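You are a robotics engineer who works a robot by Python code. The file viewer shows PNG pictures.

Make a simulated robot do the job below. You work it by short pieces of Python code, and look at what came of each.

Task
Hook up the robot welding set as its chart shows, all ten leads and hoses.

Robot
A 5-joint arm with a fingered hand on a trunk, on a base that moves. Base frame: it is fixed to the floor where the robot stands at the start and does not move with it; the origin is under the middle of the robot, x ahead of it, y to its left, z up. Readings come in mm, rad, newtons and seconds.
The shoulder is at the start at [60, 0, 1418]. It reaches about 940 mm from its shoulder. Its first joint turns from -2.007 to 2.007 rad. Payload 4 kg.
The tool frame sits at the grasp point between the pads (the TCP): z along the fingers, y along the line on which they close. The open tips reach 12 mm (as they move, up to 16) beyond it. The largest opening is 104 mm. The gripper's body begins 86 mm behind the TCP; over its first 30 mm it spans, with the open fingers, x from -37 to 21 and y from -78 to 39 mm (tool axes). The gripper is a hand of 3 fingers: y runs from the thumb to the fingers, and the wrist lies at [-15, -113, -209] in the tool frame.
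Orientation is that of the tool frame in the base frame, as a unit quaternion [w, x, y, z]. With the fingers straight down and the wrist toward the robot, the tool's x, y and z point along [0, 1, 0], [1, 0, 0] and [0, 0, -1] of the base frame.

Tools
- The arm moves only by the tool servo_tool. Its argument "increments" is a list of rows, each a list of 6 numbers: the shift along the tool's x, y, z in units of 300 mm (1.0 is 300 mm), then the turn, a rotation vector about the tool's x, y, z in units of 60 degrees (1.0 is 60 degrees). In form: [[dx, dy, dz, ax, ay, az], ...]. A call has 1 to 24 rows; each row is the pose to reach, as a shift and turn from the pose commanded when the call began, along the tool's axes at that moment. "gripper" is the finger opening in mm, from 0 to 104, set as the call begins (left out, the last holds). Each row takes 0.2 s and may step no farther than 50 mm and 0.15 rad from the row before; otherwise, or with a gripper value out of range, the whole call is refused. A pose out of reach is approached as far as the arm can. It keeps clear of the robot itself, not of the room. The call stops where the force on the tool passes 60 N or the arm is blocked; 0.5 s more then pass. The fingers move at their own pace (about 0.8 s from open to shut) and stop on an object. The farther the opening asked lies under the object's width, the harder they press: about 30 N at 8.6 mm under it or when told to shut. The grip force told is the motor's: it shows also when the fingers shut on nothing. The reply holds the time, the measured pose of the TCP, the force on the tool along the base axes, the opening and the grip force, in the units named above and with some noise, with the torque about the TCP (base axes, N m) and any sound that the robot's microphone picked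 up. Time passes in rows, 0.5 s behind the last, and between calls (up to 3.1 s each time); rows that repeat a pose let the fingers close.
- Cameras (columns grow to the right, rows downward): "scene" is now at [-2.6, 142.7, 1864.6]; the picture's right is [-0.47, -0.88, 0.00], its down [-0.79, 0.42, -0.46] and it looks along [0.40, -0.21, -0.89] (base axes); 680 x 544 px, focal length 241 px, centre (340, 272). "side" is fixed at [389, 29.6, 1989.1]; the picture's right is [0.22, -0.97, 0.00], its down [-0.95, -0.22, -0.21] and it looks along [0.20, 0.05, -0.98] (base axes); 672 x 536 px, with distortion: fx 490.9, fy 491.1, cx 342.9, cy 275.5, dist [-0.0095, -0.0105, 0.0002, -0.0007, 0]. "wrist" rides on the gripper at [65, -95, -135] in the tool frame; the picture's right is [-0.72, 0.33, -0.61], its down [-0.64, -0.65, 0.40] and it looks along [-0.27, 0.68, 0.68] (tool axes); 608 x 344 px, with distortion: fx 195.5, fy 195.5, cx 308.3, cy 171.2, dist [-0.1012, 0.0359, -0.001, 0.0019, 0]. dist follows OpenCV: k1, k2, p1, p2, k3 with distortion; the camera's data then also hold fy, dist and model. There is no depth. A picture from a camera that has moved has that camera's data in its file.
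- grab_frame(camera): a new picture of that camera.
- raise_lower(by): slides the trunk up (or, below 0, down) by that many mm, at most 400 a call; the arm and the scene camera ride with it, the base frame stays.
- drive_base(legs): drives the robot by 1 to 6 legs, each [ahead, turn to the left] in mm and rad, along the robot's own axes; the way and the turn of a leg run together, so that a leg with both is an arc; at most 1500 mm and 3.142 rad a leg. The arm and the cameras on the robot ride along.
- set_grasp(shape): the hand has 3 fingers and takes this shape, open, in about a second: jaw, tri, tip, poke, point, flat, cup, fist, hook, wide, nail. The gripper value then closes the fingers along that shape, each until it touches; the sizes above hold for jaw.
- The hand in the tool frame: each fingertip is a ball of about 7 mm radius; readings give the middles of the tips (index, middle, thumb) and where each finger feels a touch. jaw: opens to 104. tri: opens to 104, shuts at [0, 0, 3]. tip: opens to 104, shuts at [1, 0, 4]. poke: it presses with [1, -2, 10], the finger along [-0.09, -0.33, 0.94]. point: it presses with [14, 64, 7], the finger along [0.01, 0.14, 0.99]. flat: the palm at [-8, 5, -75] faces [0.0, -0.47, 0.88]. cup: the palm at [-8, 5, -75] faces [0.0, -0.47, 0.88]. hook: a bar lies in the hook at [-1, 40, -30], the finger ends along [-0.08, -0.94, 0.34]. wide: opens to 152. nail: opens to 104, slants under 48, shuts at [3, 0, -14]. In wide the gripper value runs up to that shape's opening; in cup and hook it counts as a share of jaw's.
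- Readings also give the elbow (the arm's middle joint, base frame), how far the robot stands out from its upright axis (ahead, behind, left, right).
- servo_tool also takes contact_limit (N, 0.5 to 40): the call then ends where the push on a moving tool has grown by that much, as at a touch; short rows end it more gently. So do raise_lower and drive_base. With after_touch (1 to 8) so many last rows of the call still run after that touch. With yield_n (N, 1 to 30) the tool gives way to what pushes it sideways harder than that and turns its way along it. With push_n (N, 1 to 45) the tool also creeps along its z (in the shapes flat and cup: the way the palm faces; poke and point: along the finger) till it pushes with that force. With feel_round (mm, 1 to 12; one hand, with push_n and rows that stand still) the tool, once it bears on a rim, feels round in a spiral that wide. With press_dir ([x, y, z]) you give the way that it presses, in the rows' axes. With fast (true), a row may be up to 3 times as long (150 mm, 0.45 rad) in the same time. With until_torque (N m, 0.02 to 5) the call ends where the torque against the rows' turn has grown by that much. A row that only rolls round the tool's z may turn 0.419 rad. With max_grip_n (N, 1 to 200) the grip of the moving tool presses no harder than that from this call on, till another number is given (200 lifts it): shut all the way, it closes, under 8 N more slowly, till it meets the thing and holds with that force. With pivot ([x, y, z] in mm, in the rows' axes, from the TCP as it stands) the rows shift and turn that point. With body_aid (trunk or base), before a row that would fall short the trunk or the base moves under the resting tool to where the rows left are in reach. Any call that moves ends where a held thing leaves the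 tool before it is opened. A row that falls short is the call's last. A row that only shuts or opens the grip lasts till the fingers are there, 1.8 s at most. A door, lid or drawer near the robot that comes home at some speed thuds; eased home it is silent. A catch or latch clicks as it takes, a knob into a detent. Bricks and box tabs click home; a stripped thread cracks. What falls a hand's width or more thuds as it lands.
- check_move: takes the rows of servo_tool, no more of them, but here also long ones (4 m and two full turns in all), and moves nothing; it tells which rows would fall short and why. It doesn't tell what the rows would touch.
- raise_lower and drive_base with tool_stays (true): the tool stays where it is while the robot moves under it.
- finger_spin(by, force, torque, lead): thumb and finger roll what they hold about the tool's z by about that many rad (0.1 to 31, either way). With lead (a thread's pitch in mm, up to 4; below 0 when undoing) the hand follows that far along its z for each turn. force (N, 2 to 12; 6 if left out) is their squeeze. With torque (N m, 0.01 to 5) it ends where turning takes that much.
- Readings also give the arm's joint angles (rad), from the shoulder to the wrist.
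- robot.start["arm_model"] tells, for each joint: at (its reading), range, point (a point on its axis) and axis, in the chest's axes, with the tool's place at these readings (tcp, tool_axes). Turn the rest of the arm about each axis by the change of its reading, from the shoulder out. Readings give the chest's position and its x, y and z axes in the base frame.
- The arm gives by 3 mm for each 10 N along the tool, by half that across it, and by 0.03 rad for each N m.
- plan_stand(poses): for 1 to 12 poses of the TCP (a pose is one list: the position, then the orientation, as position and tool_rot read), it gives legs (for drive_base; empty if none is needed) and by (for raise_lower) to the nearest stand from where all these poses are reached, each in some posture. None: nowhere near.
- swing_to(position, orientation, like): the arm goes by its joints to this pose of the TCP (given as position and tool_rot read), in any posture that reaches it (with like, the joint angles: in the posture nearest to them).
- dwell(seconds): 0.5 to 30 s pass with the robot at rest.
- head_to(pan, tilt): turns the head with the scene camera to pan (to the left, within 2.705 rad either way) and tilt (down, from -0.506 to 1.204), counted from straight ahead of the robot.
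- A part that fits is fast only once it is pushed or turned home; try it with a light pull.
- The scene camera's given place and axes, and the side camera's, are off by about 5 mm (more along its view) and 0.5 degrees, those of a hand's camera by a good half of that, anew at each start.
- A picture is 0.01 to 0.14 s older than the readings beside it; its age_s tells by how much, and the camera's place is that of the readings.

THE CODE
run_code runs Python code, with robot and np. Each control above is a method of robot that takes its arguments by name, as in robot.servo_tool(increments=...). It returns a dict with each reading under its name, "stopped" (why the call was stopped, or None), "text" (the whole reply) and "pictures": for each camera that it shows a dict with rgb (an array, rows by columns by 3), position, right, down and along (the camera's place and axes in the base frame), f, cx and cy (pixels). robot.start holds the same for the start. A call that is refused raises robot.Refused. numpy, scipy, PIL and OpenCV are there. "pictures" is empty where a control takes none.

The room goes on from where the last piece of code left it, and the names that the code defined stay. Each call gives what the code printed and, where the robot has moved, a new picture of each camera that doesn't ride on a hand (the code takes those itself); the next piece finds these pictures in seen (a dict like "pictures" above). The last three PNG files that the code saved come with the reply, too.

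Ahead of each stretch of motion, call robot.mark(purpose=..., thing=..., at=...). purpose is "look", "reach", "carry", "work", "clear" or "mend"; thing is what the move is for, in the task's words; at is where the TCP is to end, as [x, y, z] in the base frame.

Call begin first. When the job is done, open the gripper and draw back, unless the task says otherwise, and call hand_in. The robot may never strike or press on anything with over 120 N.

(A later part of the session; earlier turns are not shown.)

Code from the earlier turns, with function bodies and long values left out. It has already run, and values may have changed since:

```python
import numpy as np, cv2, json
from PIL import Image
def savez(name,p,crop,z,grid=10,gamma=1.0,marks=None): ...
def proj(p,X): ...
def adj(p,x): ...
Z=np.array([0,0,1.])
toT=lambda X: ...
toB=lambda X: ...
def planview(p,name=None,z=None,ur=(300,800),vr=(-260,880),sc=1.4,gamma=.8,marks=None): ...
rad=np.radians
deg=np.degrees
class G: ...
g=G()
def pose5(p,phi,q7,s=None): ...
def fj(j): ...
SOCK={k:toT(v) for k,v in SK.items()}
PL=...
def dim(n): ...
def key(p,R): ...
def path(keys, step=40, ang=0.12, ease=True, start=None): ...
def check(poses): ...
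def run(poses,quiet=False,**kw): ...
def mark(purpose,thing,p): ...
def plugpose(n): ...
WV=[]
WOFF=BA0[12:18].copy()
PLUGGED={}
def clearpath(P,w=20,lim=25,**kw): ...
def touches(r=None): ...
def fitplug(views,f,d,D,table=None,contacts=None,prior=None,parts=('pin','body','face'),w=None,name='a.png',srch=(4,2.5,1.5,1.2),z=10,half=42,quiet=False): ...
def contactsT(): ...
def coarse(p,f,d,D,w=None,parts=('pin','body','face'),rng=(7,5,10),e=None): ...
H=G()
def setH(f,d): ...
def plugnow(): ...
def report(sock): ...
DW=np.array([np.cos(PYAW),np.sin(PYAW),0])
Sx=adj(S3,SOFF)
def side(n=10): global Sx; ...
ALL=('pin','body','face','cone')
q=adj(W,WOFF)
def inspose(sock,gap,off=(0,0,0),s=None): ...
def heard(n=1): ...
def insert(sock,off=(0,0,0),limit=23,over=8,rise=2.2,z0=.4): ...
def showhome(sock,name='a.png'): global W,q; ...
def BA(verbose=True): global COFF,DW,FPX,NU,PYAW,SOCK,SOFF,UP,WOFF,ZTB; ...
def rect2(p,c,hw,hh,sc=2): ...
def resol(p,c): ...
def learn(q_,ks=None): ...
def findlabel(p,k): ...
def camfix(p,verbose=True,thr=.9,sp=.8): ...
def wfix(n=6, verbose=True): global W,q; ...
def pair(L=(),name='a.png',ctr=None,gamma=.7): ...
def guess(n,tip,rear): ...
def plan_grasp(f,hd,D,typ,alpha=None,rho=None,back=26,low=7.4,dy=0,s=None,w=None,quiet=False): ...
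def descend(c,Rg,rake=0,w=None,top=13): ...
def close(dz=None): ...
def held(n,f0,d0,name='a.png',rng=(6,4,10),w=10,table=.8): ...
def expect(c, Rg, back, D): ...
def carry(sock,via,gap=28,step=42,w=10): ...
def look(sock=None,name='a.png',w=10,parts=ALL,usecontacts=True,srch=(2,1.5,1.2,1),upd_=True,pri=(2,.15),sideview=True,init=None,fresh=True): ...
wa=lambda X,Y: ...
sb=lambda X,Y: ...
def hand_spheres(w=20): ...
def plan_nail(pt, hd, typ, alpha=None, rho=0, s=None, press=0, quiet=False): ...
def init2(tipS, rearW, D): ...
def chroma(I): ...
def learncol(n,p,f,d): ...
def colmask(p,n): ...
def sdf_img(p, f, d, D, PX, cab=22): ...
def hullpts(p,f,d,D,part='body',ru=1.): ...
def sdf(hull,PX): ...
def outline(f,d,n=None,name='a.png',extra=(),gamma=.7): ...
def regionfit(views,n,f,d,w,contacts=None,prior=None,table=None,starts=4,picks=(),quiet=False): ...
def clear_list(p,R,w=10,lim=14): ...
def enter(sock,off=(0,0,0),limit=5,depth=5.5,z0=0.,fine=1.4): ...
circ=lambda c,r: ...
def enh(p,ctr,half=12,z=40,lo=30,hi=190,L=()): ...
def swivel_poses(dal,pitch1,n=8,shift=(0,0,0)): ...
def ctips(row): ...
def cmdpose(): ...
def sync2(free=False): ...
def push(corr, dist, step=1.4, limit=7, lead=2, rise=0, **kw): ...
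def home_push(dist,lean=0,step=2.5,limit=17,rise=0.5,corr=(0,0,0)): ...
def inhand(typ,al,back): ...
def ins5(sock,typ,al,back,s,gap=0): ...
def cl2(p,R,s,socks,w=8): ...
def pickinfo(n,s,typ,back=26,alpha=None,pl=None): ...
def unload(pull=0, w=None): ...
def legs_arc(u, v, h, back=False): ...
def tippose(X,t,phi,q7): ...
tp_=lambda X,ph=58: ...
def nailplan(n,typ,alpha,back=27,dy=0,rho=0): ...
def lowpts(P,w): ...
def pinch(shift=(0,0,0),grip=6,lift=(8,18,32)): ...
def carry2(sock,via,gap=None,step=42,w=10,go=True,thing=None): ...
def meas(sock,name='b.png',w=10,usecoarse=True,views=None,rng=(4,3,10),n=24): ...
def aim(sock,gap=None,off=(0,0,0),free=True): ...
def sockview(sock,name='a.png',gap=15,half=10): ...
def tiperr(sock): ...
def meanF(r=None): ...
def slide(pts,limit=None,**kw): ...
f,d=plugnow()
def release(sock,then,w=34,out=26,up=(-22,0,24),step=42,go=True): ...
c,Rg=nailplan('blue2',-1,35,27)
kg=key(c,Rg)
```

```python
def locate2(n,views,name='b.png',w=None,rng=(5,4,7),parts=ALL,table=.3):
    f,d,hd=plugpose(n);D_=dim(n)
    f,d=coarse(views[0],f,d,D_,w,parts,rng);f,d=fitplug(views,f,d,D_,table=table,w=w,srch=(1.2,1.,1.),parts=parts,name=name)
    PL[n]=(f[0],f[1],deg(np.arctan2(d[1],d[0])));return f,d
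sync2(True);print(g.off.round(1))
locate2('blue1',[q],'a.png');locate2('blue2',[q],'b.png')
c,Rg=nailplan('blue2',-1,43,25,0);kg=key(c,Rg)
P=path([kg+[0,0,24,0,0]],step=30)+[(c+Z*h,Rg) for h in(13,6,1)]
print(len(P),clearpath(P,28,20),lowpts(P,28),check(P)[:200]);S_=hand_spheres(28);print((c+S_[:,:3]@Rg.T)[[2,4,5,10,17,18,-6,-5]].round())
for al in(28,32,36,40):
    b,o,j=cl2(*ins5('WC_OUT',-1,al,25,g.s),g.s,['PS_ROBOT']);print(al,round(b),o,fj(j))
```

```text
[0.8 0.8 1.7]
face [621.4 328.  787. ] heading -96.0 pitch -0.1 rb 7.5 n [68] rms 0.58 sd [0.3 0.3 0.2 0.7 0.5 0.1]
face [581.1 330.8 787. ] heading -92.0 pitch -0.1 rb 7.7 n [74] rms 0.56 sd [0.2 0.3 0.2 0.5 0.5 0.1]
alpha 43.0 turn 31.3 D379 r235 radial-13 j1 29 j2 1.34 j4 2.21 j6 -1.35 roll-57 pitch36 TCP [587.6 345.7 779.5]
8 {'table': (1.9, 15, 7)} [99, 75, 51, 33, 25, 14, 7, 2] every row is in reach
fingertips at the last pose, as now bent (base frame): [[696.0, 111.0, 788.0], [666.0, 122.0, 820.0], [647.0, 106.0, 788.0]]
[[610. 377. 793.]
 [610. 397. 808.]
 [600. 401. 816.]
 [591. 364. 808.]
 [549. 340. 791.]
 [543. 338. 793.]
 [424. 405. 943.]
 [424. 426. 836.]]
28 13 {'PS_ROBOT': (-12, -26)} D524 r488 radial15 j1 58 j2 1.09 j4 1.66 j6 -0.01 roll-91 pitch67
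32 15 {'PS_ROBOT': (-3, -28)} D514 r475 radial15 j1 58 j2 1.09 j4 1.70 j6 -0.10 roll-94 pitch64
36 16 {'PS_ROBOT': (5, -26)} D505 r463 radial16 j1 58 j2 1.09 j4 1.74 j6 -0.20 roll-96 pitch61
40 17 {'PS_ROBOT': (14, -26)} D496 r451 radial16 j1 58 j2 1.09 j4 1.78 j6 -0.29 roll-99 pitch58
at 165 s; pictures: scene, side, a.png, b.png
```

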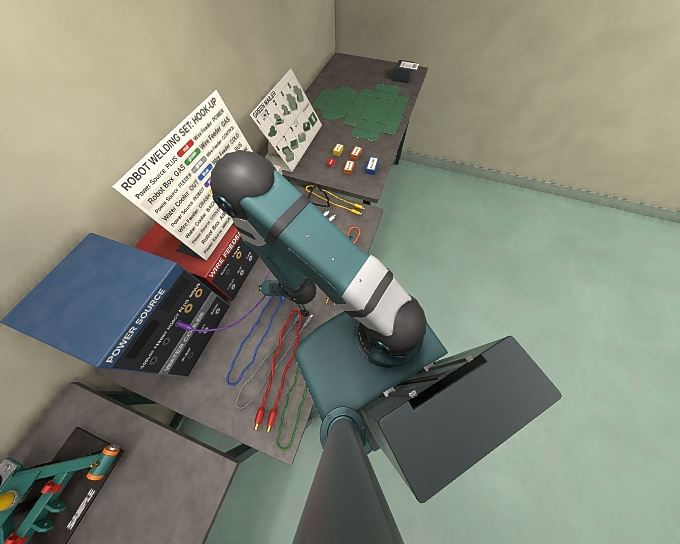

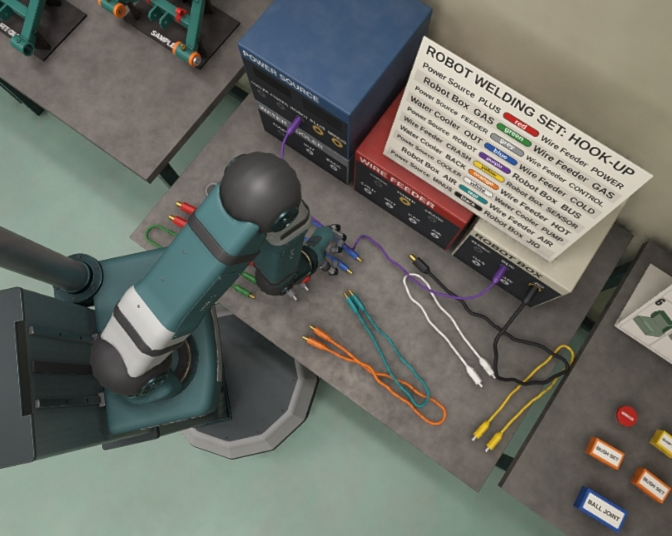

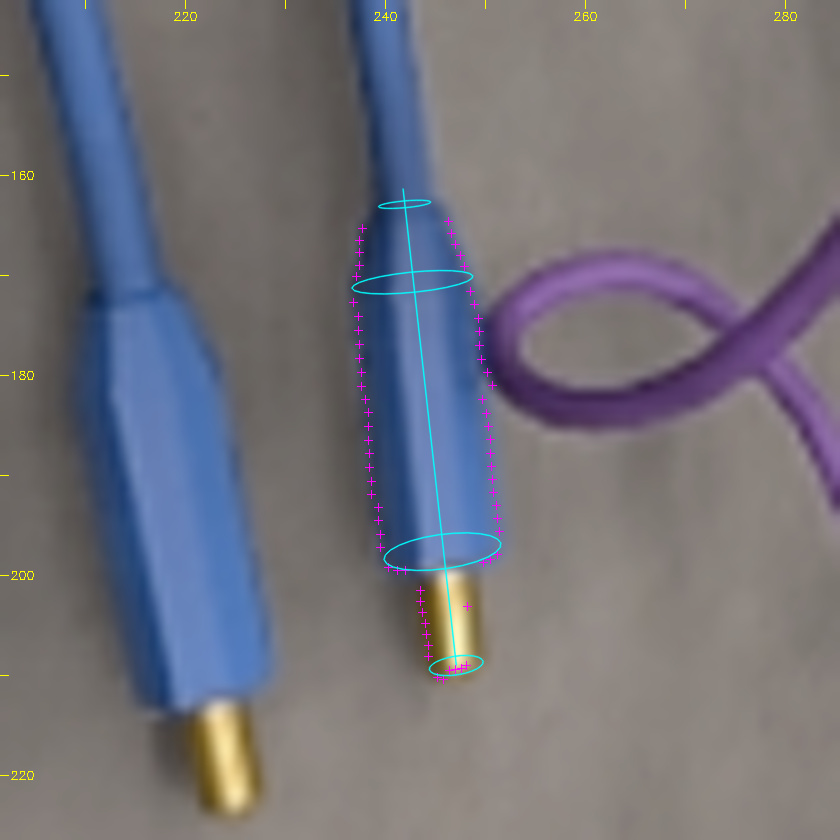

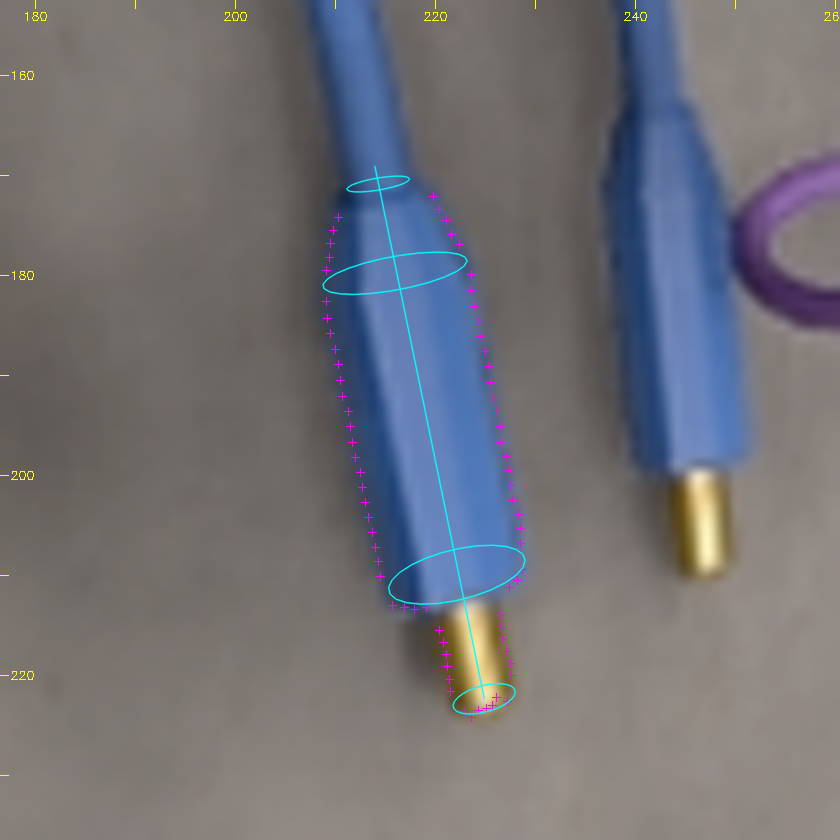

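```python
def nailpick(n,c,Rg,w=28,via=(),lift=(3,11,24,42),step=30,thing=None):
    kg=key(c,Rg);P=path(list(via)+[kg+[0,0,24,0,0]],step=step)+[(c+Z*h,Rg) for h in(13,5,.8)]
    ck=check(P);assert ck.startswith('every'),ck
    H.n=n;mark('reach',n.rstrip('12')+' lead',c);run(P,gripper=w,quiet=True);print('  at table F',g.F.round(1),'z %.1f plan %.1f'%(g.p[2],c[2]),touches())
    pd=[float(x) for x in g.cR.T@-Z];cp0,cR0=g.cp.copy(),g.cR.copy()
    r=run([(g.cp,g.cR)]*2,push_n=3,press_dir=pd,quiet=True);print('  pressed F',meanF().round(1),'z %.1f'%g.p[2])
    r=run([(g.cp,g.cR)]*4,gripper=0,max_grip_n=6,push_n=3,press_dir=pd);sync2()
    return r
def liftup(lift=(3,11,24,42),drift=(0,0,0)):
    c0=g.cp.copy();k=key(g.cp,g.cR)
    P=[c0-Z*1.,c0-Z*1.]+[c0+Z*h+np.array(drift)*(h/lift[-1])**2 for h in lift];P=[(p_,pose5(p_,k[3],k[4])) for p_ in P]
    mark('carry',H.n.rstrip('12')+' lead',P[-1][0]);r=run(P,gripper=0,max_grip_n=200);print(r['fingertips']);return r
def firstfit(typ,al,back,name='b.png',rng=(5,4,16),side_=True):
    H.f,H.d=inhand(typ,al,back);H.f=H.f+[0,1,1.5];wfix();side();f,d=plugnow();D_=dim(H.n)
    f1,d1=coarse(q,f,d,D_,10,ALL,rng,e=np.cross(d,f-toT(q['position'])))
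    f2,d2=fitplug([q,Sx] if side_ else [q],f1,d1,D_,contacts=contactsT(),w=10,srch=(2,1.5,1.2,1),parts=ALL,name=name);setH(f2,d2)
    pc=np.mean([t for t in touches() if t is not None and t[2]>-22],0);print('in hand',H.f.round(1),H.d.round(3),'alpha %.1f back %.1f'%(deg(np.arcsin(H.d[2])),(H.f-pc)@H.d))
r=nailpick('blue2',c,Rg)
if sum(t is not None for t in touches())>=2:
    liftup();firstfit(-1,36,25)
```

```text
at table F [-0.6 -0.9  0. ] z 780.7 plan 779.5 [None, None, None]
t 167.9 p [587.8 345.6 780.2] F [0.  0.  1.4] open 28.0 grip 0.1 stop None ['mean force: [-0.19, -0.46, 0.74]'] touch [[5.8, 16.8, -5.8], None, [7.7, -16.7, -7.7]]
  pressed F [-0.  -0.5  0.7] z 780.2
t 169.2 p [587.3 345.7 780. ] F [-0.4  0.8  2.1] open 15.2 grip 2.9 stop None ['mean force: [0.21, 0.08, 2.7]'] touch [[5.1, 7.1, -14.3], None, [2.5, -9.5, -9.5]]
t 170.9 p [588.8 346.5 820.4] F [-0.2  0.1 -0.1] open 8.9 grip 13.1 stop None [] touch [[0.7, 6.1, -10.3], None, [-0.6, -9.1, -10.6]]
   off [ 1.2  0.5 -1.5] [-0.25  0.07 -0.02]
[[3.7, 11.0, -13.5], [-9.3, -1.8, -58.6], [2.0, -12.5, -14.0]]
camfix rings 4 labels 4 [ 1.09 -0.1  -2.24] sd [0.35 0.37 0.36] max res 1.9
face [592.8 330.4 829.7] heading -66.2 pitch 2.5 rb 7.9 n [24, 38] rms 0.80 sd [0.4 0.4 0.7 1.1 1.4 0.1]
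in hand [-17.9  -3.3   6.5] [-0.756 -0.095  0.648] alpha 40.4 back 24.7
at 171 s; pictures: scene, side, b.png
```

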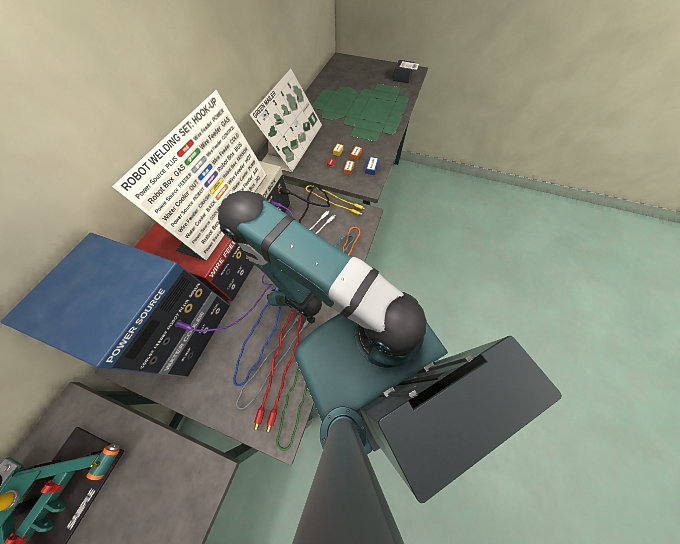

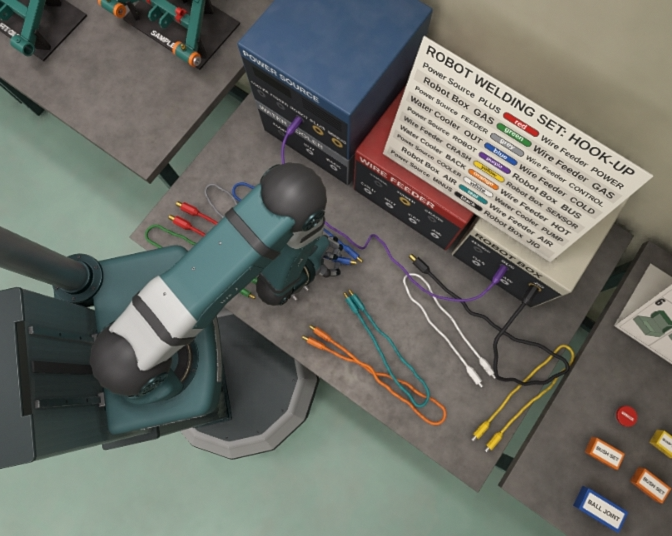

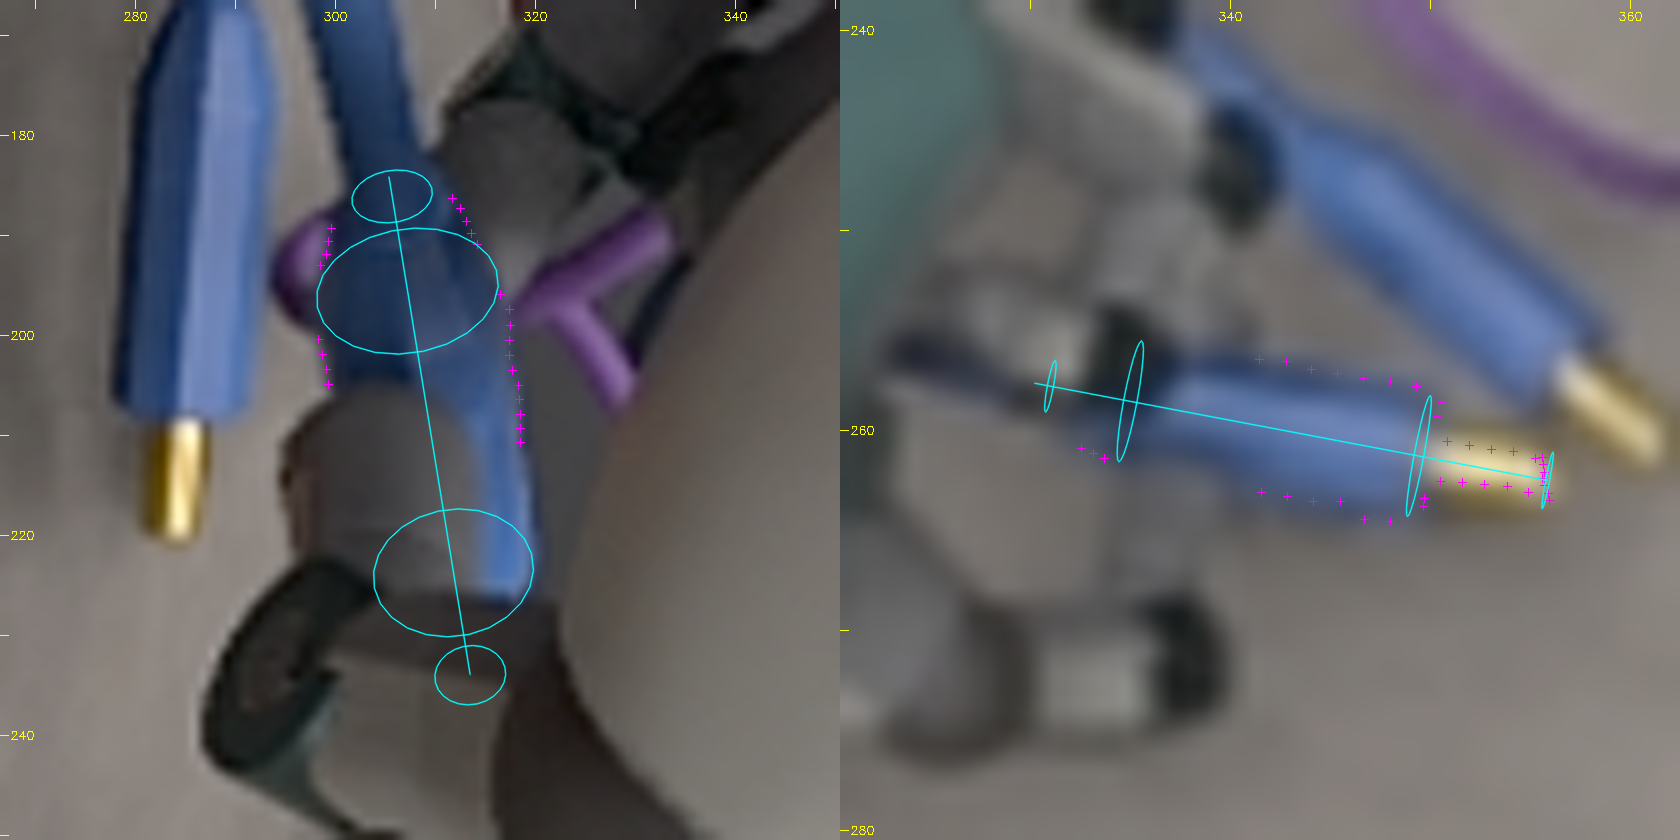

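```python
H.tilt=0
P=carry2('WC_OUT',[(575,385,865,.15),(585,520,880,.6),(650,590,850,.95)],gap=26)
meas('WC_OUT');savez('a.png',q,(0,0,608,344),2,grid=20,gamma=.75)
```

```text
16 final D499 r458 radial16 j1 58 j2 1.07 j4 1.77 j6 -0.20 roll-104 pitch61 {'PS_ROBOT': (7.1, 29, 0)} way {} every row is in reach

t 175.1 p [722.7 575.8 832.2] F [ 0.3 -0.1 -0.1] open 9.5 grip 13.5 stop None [] touch [[0.1, 6.0, -9.5], None, [-1.9, -8.2, -11.2]]
   off [ 0.  -0.  -0.5] [ 0.03 -0.21  0.05]
camfix rings 1 labels 0 [ 1.11 -2.39  1.38] sd [0.71 1.25 1.99] max res 0.1
face [740.4 584.5 839.4] heading 5.4 pitch 2.4 rb 7.8 n [22, 32] rms 0.68 sd [0.4 0.5 1.1 0.8 1.9 0.1]
  moved in hand [-3.2  1.1 -2.5] [-3.2  2.8 -3.8]
  in hand [-21.   -2.2   4. ] [-0.812 -0.045  0.582] defl [-1.   2.3 -2. ]
tip-socket [-10.4   7.1   1.1] face gap 26.3 yaw 5.3 pitch 2.4
at 175 s; pictures: scene, side, b.png, a.png
```

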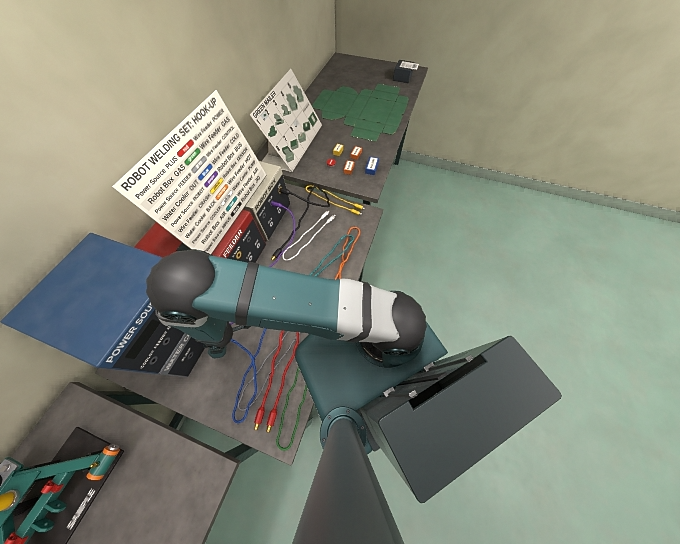

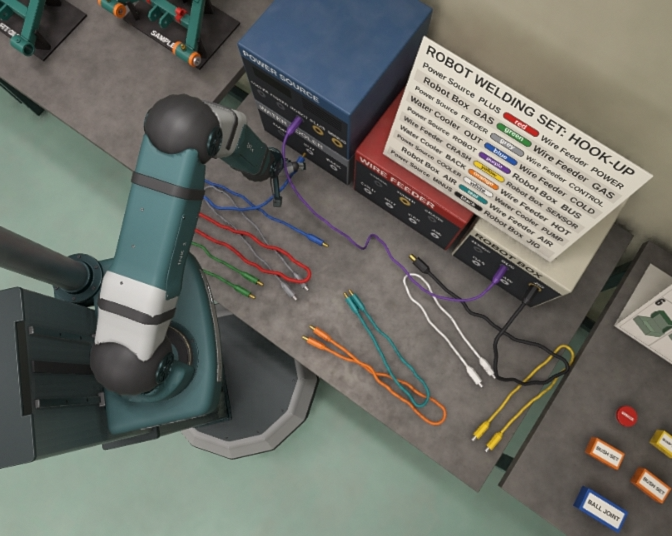

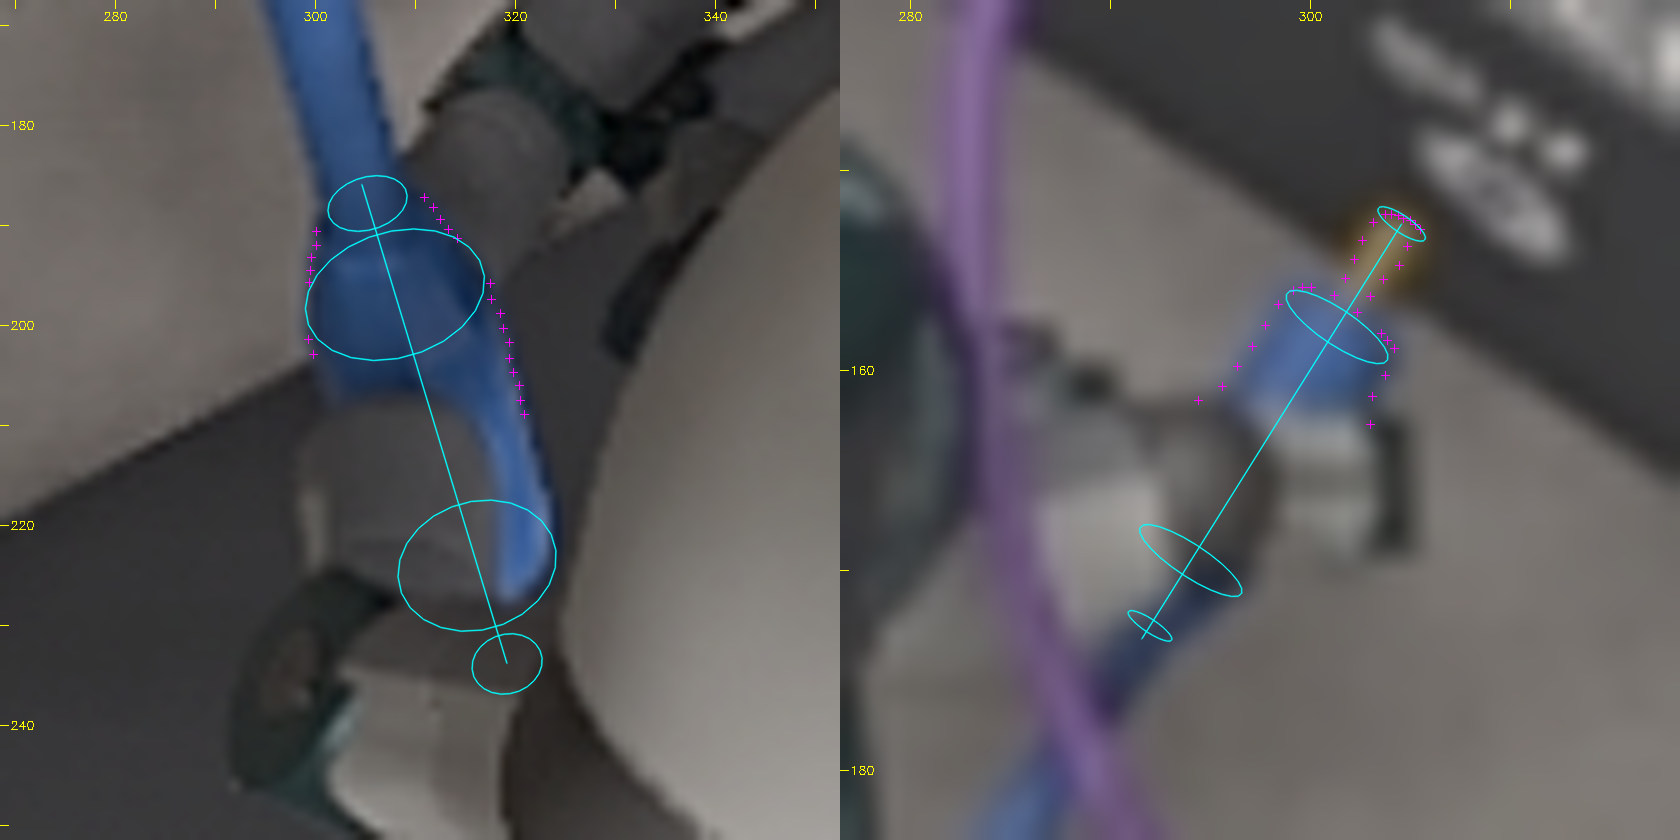

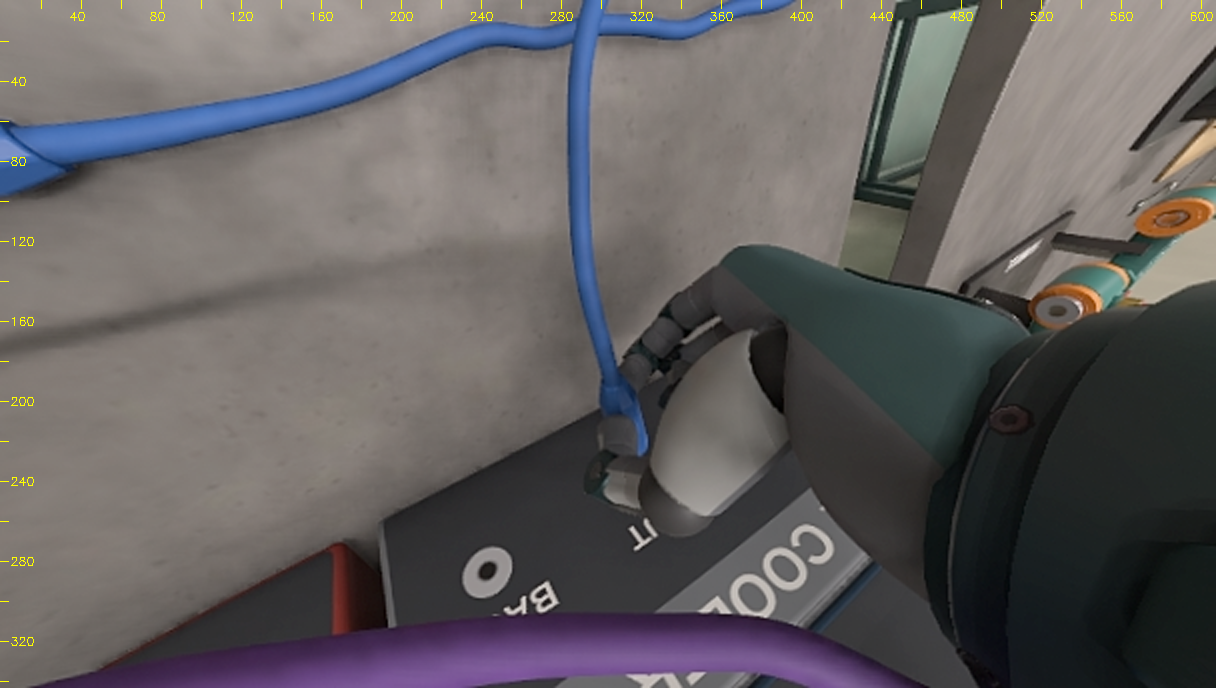

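```python
aim('WC_OUT');meas('WC_OUT',usecoarse=False);sockview('WC_OUT',gap=19,half=12);print((toT(q['position'])-SOCK['WC_OUT']).round())
p_,R_=inspose('WC_OUT',0);print(clearpath([(p_,R_)],10,15))
```

```text
camfix rings 1 labels 1 [ 1.09 -1.19  0.8 ] sd [0.36 0.67 1.04] max res 1.3
face [749.  577.6 842.1] heading -1.3 pitch 7.0 rb 7.6 n [21, 32] rms 0.51 sd [0.4 0.6 1.5 1.1 2.7 0.2]
  moved in hand [-1.7 -2.5 -1.7] [-2.2 -5.  -4.1]
  in hand [-22.8  -4.7   2.3] [-0.85  -0.133  0.51 ] defl [ 0.9 -0.7 -0.3]
tip-socket [-1.8 -1.6  5.1] face gap 17.7 yaw -1.4 pitch 7.0
[-164.  -46.  108.]
{'PS_ROBOT': (-13.7, 29, 0)}
at 176 s; pictures: scene, side, b.png, a.png
```

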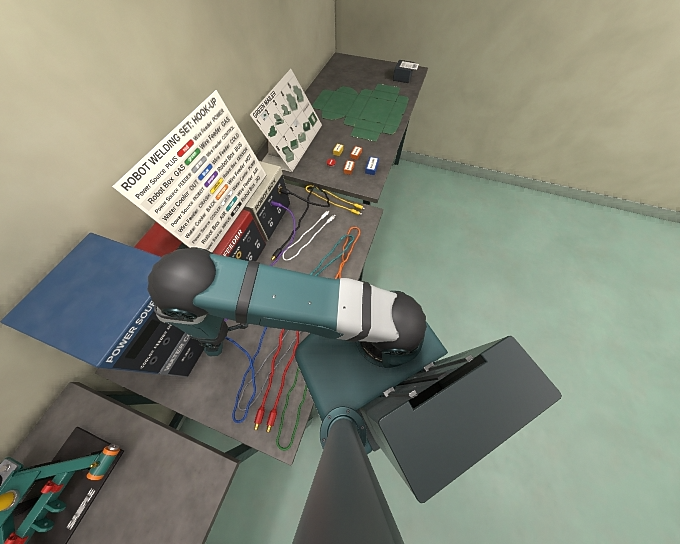

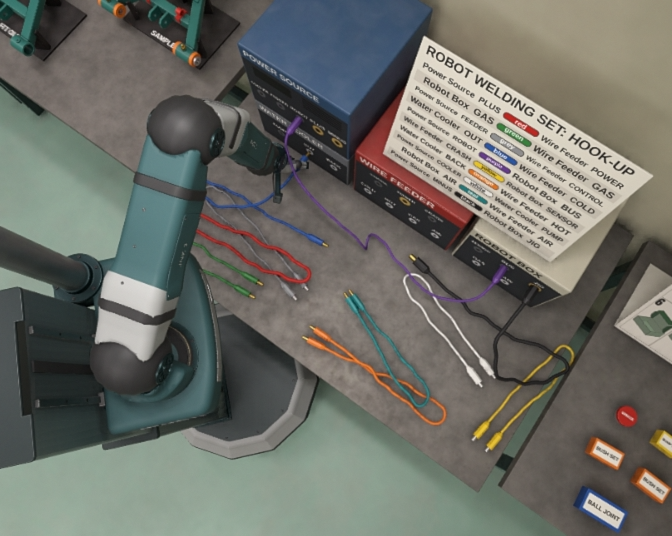

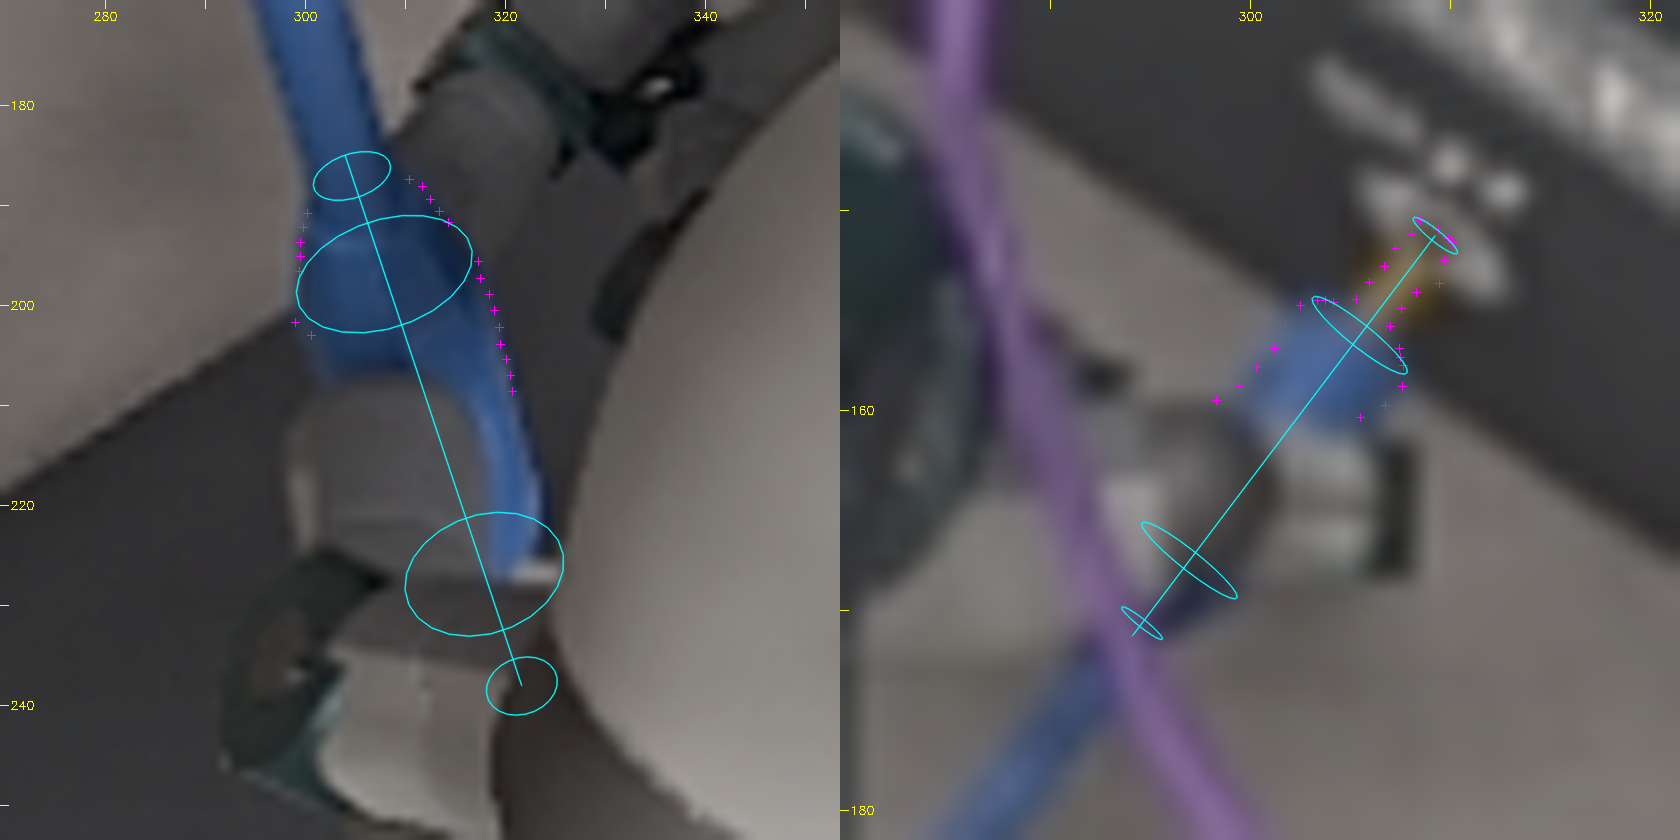

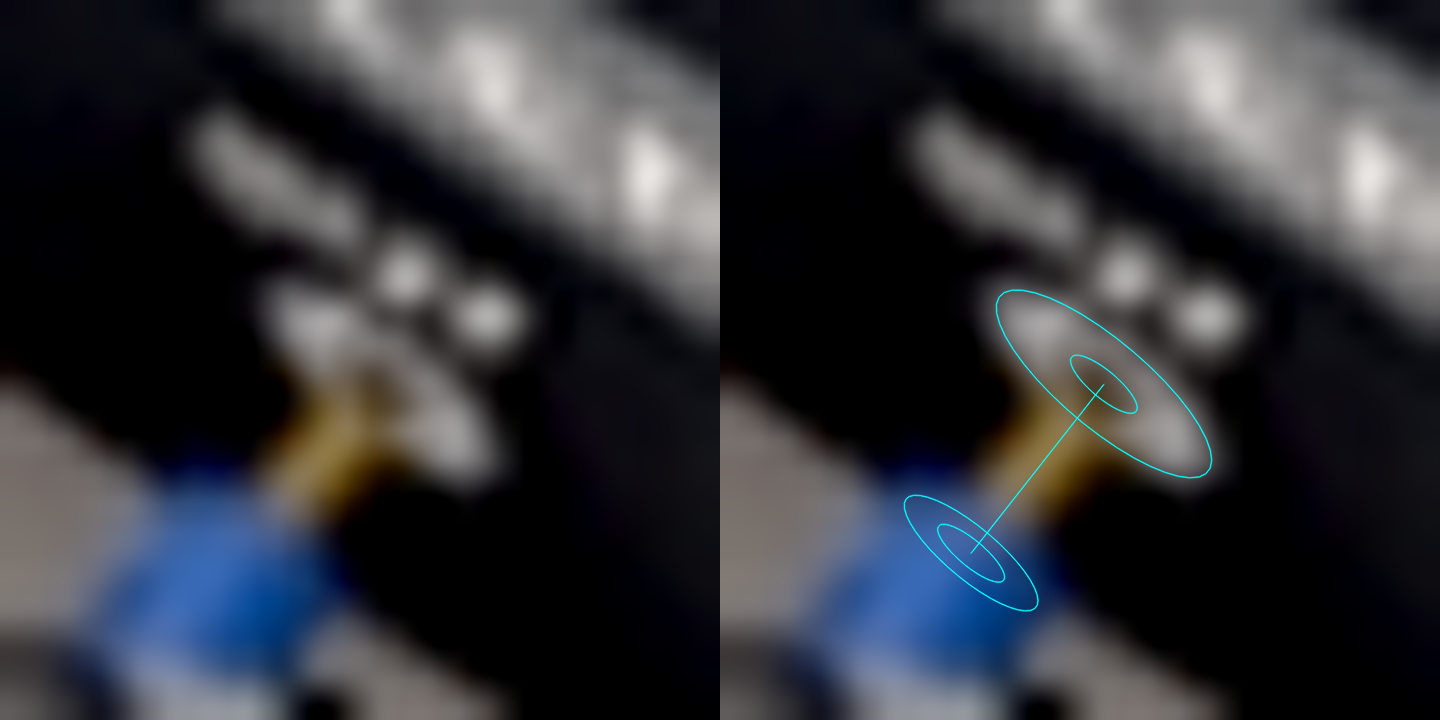

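```python
ims=[savez(None,adj(WV[i],WOFF),(290,178,334,238),16,grid=5,gamma=.55) for i in(-2,-1)]
Image.fromarray(np.hstack(ims)).save('a.png')
```

```text
at 176 s; pictures: a.png
```

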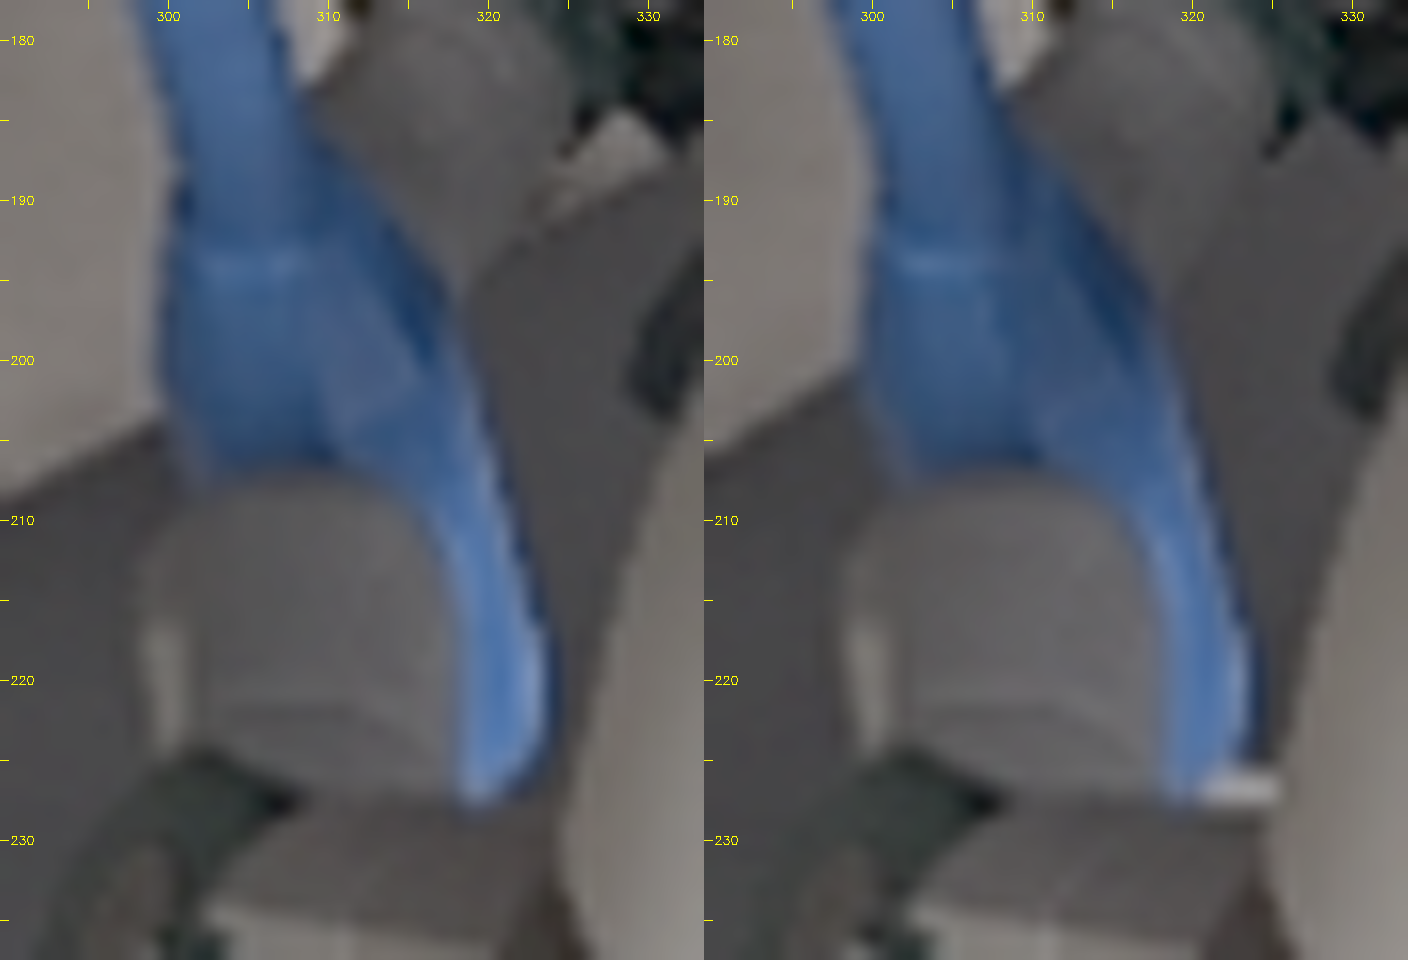

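```python
def rimdist(p,c,d,r,pts):
    e1=np.cross(d,Z);e1/=np.linalg.norm(e1);e2=np.cross(d,e1);a=np.linspace(0,2*np.pi,48,endpoint=False)
    uv=proj(p,toB(c+r*(np.outer(np.cos(a),e1)+np.outer(np.sin(a),e2))))
    return sdf(uv[cv2.convexHull(uv.astype(np.float32),returnPoints=False)[:,0]],np.array(pts,float))
def picks_prior(rim=(),junction=(),coneend=(),tipu=None,near=None):
    D_=dim(H.n)
    def pr(f,d):
        r=[np.zeros(1)]
        if len(rim):r.append(rimdist(q,f,d,D_['r']*1.04,rim)/.3)
        if len(junction):r.append(rimdist(q,f-D_['L']*d,d,D_['r']*1.04,junction)/.5)
        if len(coneend):r.append(rimdist(q,f-(D_['L']+D_['CE'])*d,d,D_['ce'],coneend)/.6)
        if tipu is not None:r.append([((f+D_['pin']*d-SOCK[tipu[0]])@DW-tipu[1])/.3])
        if near is not None:r.append(np.r_[(f-24*d-(near[0]-24*near[1]))/near[2],(d-near[1])/near[3]])
        return np.concatenate(r)
    return pr
D_=dim(H.n);f,d=plugnow()
for parts,views in((ALL,[q,Sx]),(('body','face','cone'),[q,Sx]),(('body','cone'),[q])):
    f2,d2=fitplug(views,f,d,D_,contacts=contactsT(),w=10,srch=(1.5,1.2,1),parts=parts,name='b.png' if len(parts)==3 else None,prior=picks_prior(rim=[(323.6,222.5),(322.8,225),(320.8,227)],junction=[(311,204),(315.8,201.3)]))
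    print((f2+16*d2-SOCK['WC_OUT']).round(1),(g.R.T@(f2-g.p)).round(1),(g.R.T@d2).round(3))
```

```text
face [749.8 579.3 836.7] heading 2.1 pitch -2.6 rb 8.0 n [21, 32] rms 0.83 sd [0.6 0.4 0.6 0.7 0.8 0.1]
[-1.  1. -3.] [-21.5  -0.2   5.6] [-0.8    0.012  0.6  ]
face [748.6 578.9 837.3] heading 2.2 pitch -3.3 rb 8.0 n [21, 13] rms 0.65 sd [0.5 0.4 0.5 0.8 0.8 0.1]
[-2.1  0.7 -2.6] [-20.7  -0.7   4.7] [-0.795  0.02   0.606]
face [747.7 578.8 837.7] heading 2.2 pitch -3.3 rb 7.8 n [21] rms 0.72 sd [0.7 0.5 0.5 1.  0.8 0.2]
[-3.   0.6 -2.2] [-20.2  -1.1   3.9] [-0.795  0.021  0.606]
at 176 s; pictures: b.png
```

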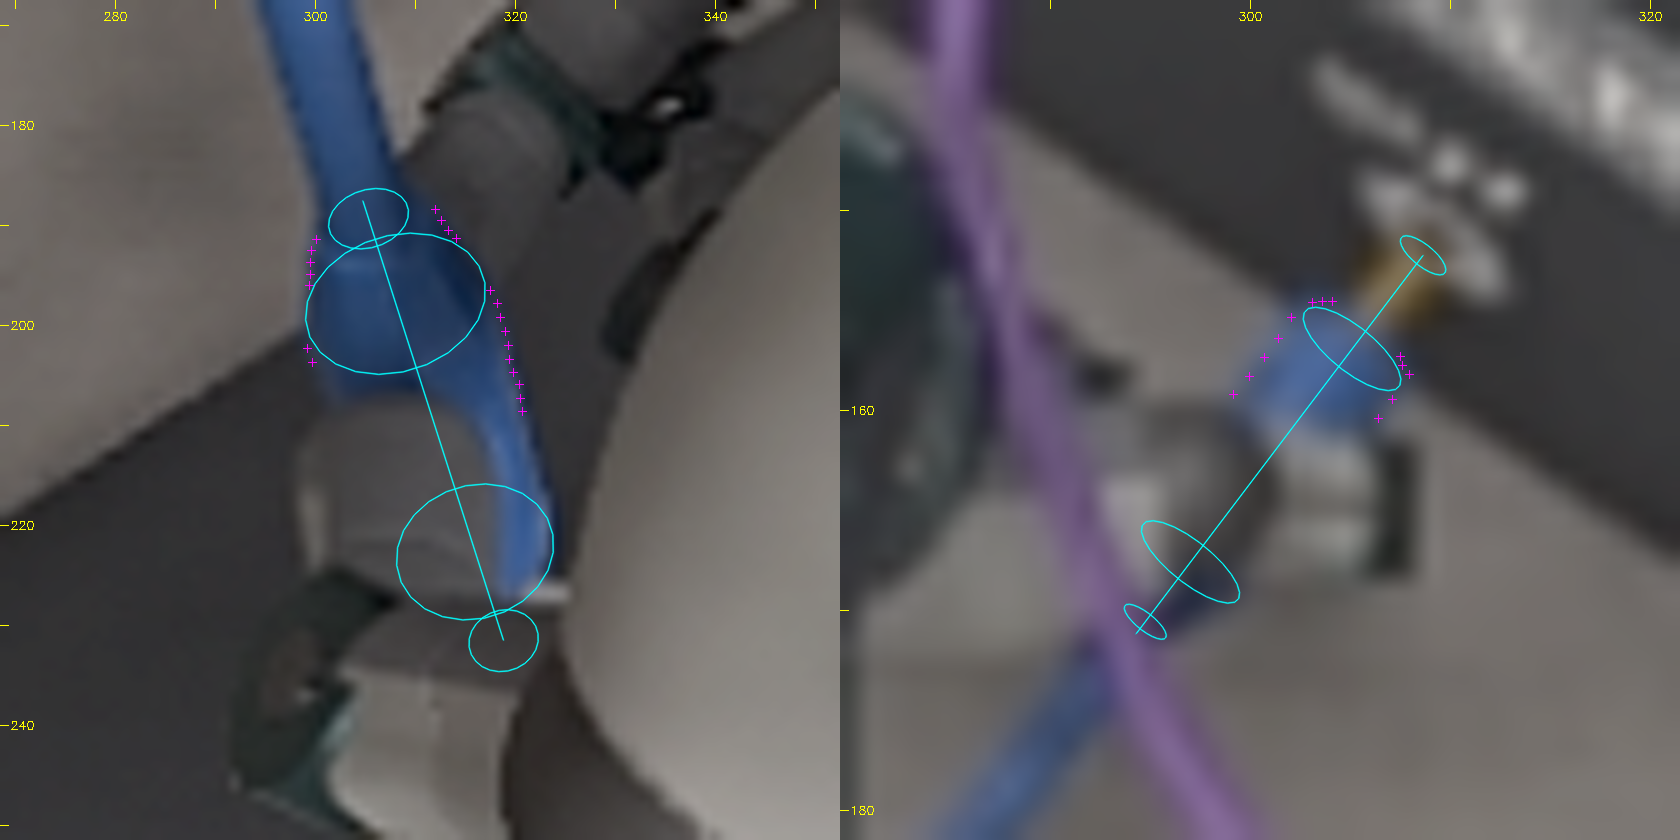

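```python
f2,d2=fitplug([q,Sx],f,d,D_,contacts=contactsT(),w=10,srch=(1.5,1.2,1),parts=('body','face','cone'),name=None,prior=picks_prior(rim=[(323.6,222.5),(322.8,225),(320.8,227)],junction=[(311,204),(315.8,201.3)]));setH(f2,d2)
def goin(sock,off=(0,0,0),depth=8,limit=7,step=1.5,free=True):
    if free:sync2(True)
    pin=dim(H.n)['pin'];off=np.array(off,float);e=tiperr(sock);g0=pin-e@DW;g1=min(g0,pin+1.8)
    k0=key(g.cp,g.cR);k1=key(*inspose(sock,g1,off))
    n=max(1,int(np.ceil(max(np.linalg.norm(k1[:3]-k0[:3])/3.5,np.abs(k1[3:]-k0[3:]).max()/.035))))
    P=[]
    for i in range(1,n+1):
        a=i/n;b=min(1,a*1.25);k=k0+(k1-k0)*np.array([a,b,b,b,b]);P.append((k[:3],pose5(k[:3],k[3],k[4])))
    P+=[inspose(sock,x,off) for x in np.linspace(g1,pin-depth,int(np.ceil((g1-pin+depth)/step))+1)[1:]]
    mark('work',H.n.rstrip('12')+' lead',inspose(sock,0)[0])
    r=run(P,contact_limit=limit)
    wfix(verbose=False);report(sock)
    if r['stopped']:sync2()
    print('defl',(g.p-g.cp).round(1),heard());return r
H.tilt=0
r=goin('WC_OUT',off=(0,0,-.2));side(20);f,d=plugnow();outline(f,d,name='b.png')
```

```text
face [748.6 578.9 837.3] heading 2.2 pitch -3.3 rb 8.0 n [21, 13] rms 0.65 sd [0.5 0.4 0.5 0.8 0.8 0.1]
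t 178.2 p [736.3 572.5 832.6] F [-3.8 -0.7 -0.6] open 8.8 grip 29.7 stop None [] touch [[0.4, 6.0, -9.0], None, [-3.9, -9.6, -10.7]]
   off [-3.1 -2.4  1.8] [-0.03 -0.07 -0.2 ]
tip-socket [ 4.4 -1.1  1.1] face gap 11.6 yaw -0.2 pitch 0.1
defl [-3.6 -1.   1.2] []
at 178 s; pictures: scene, side, b.png
```

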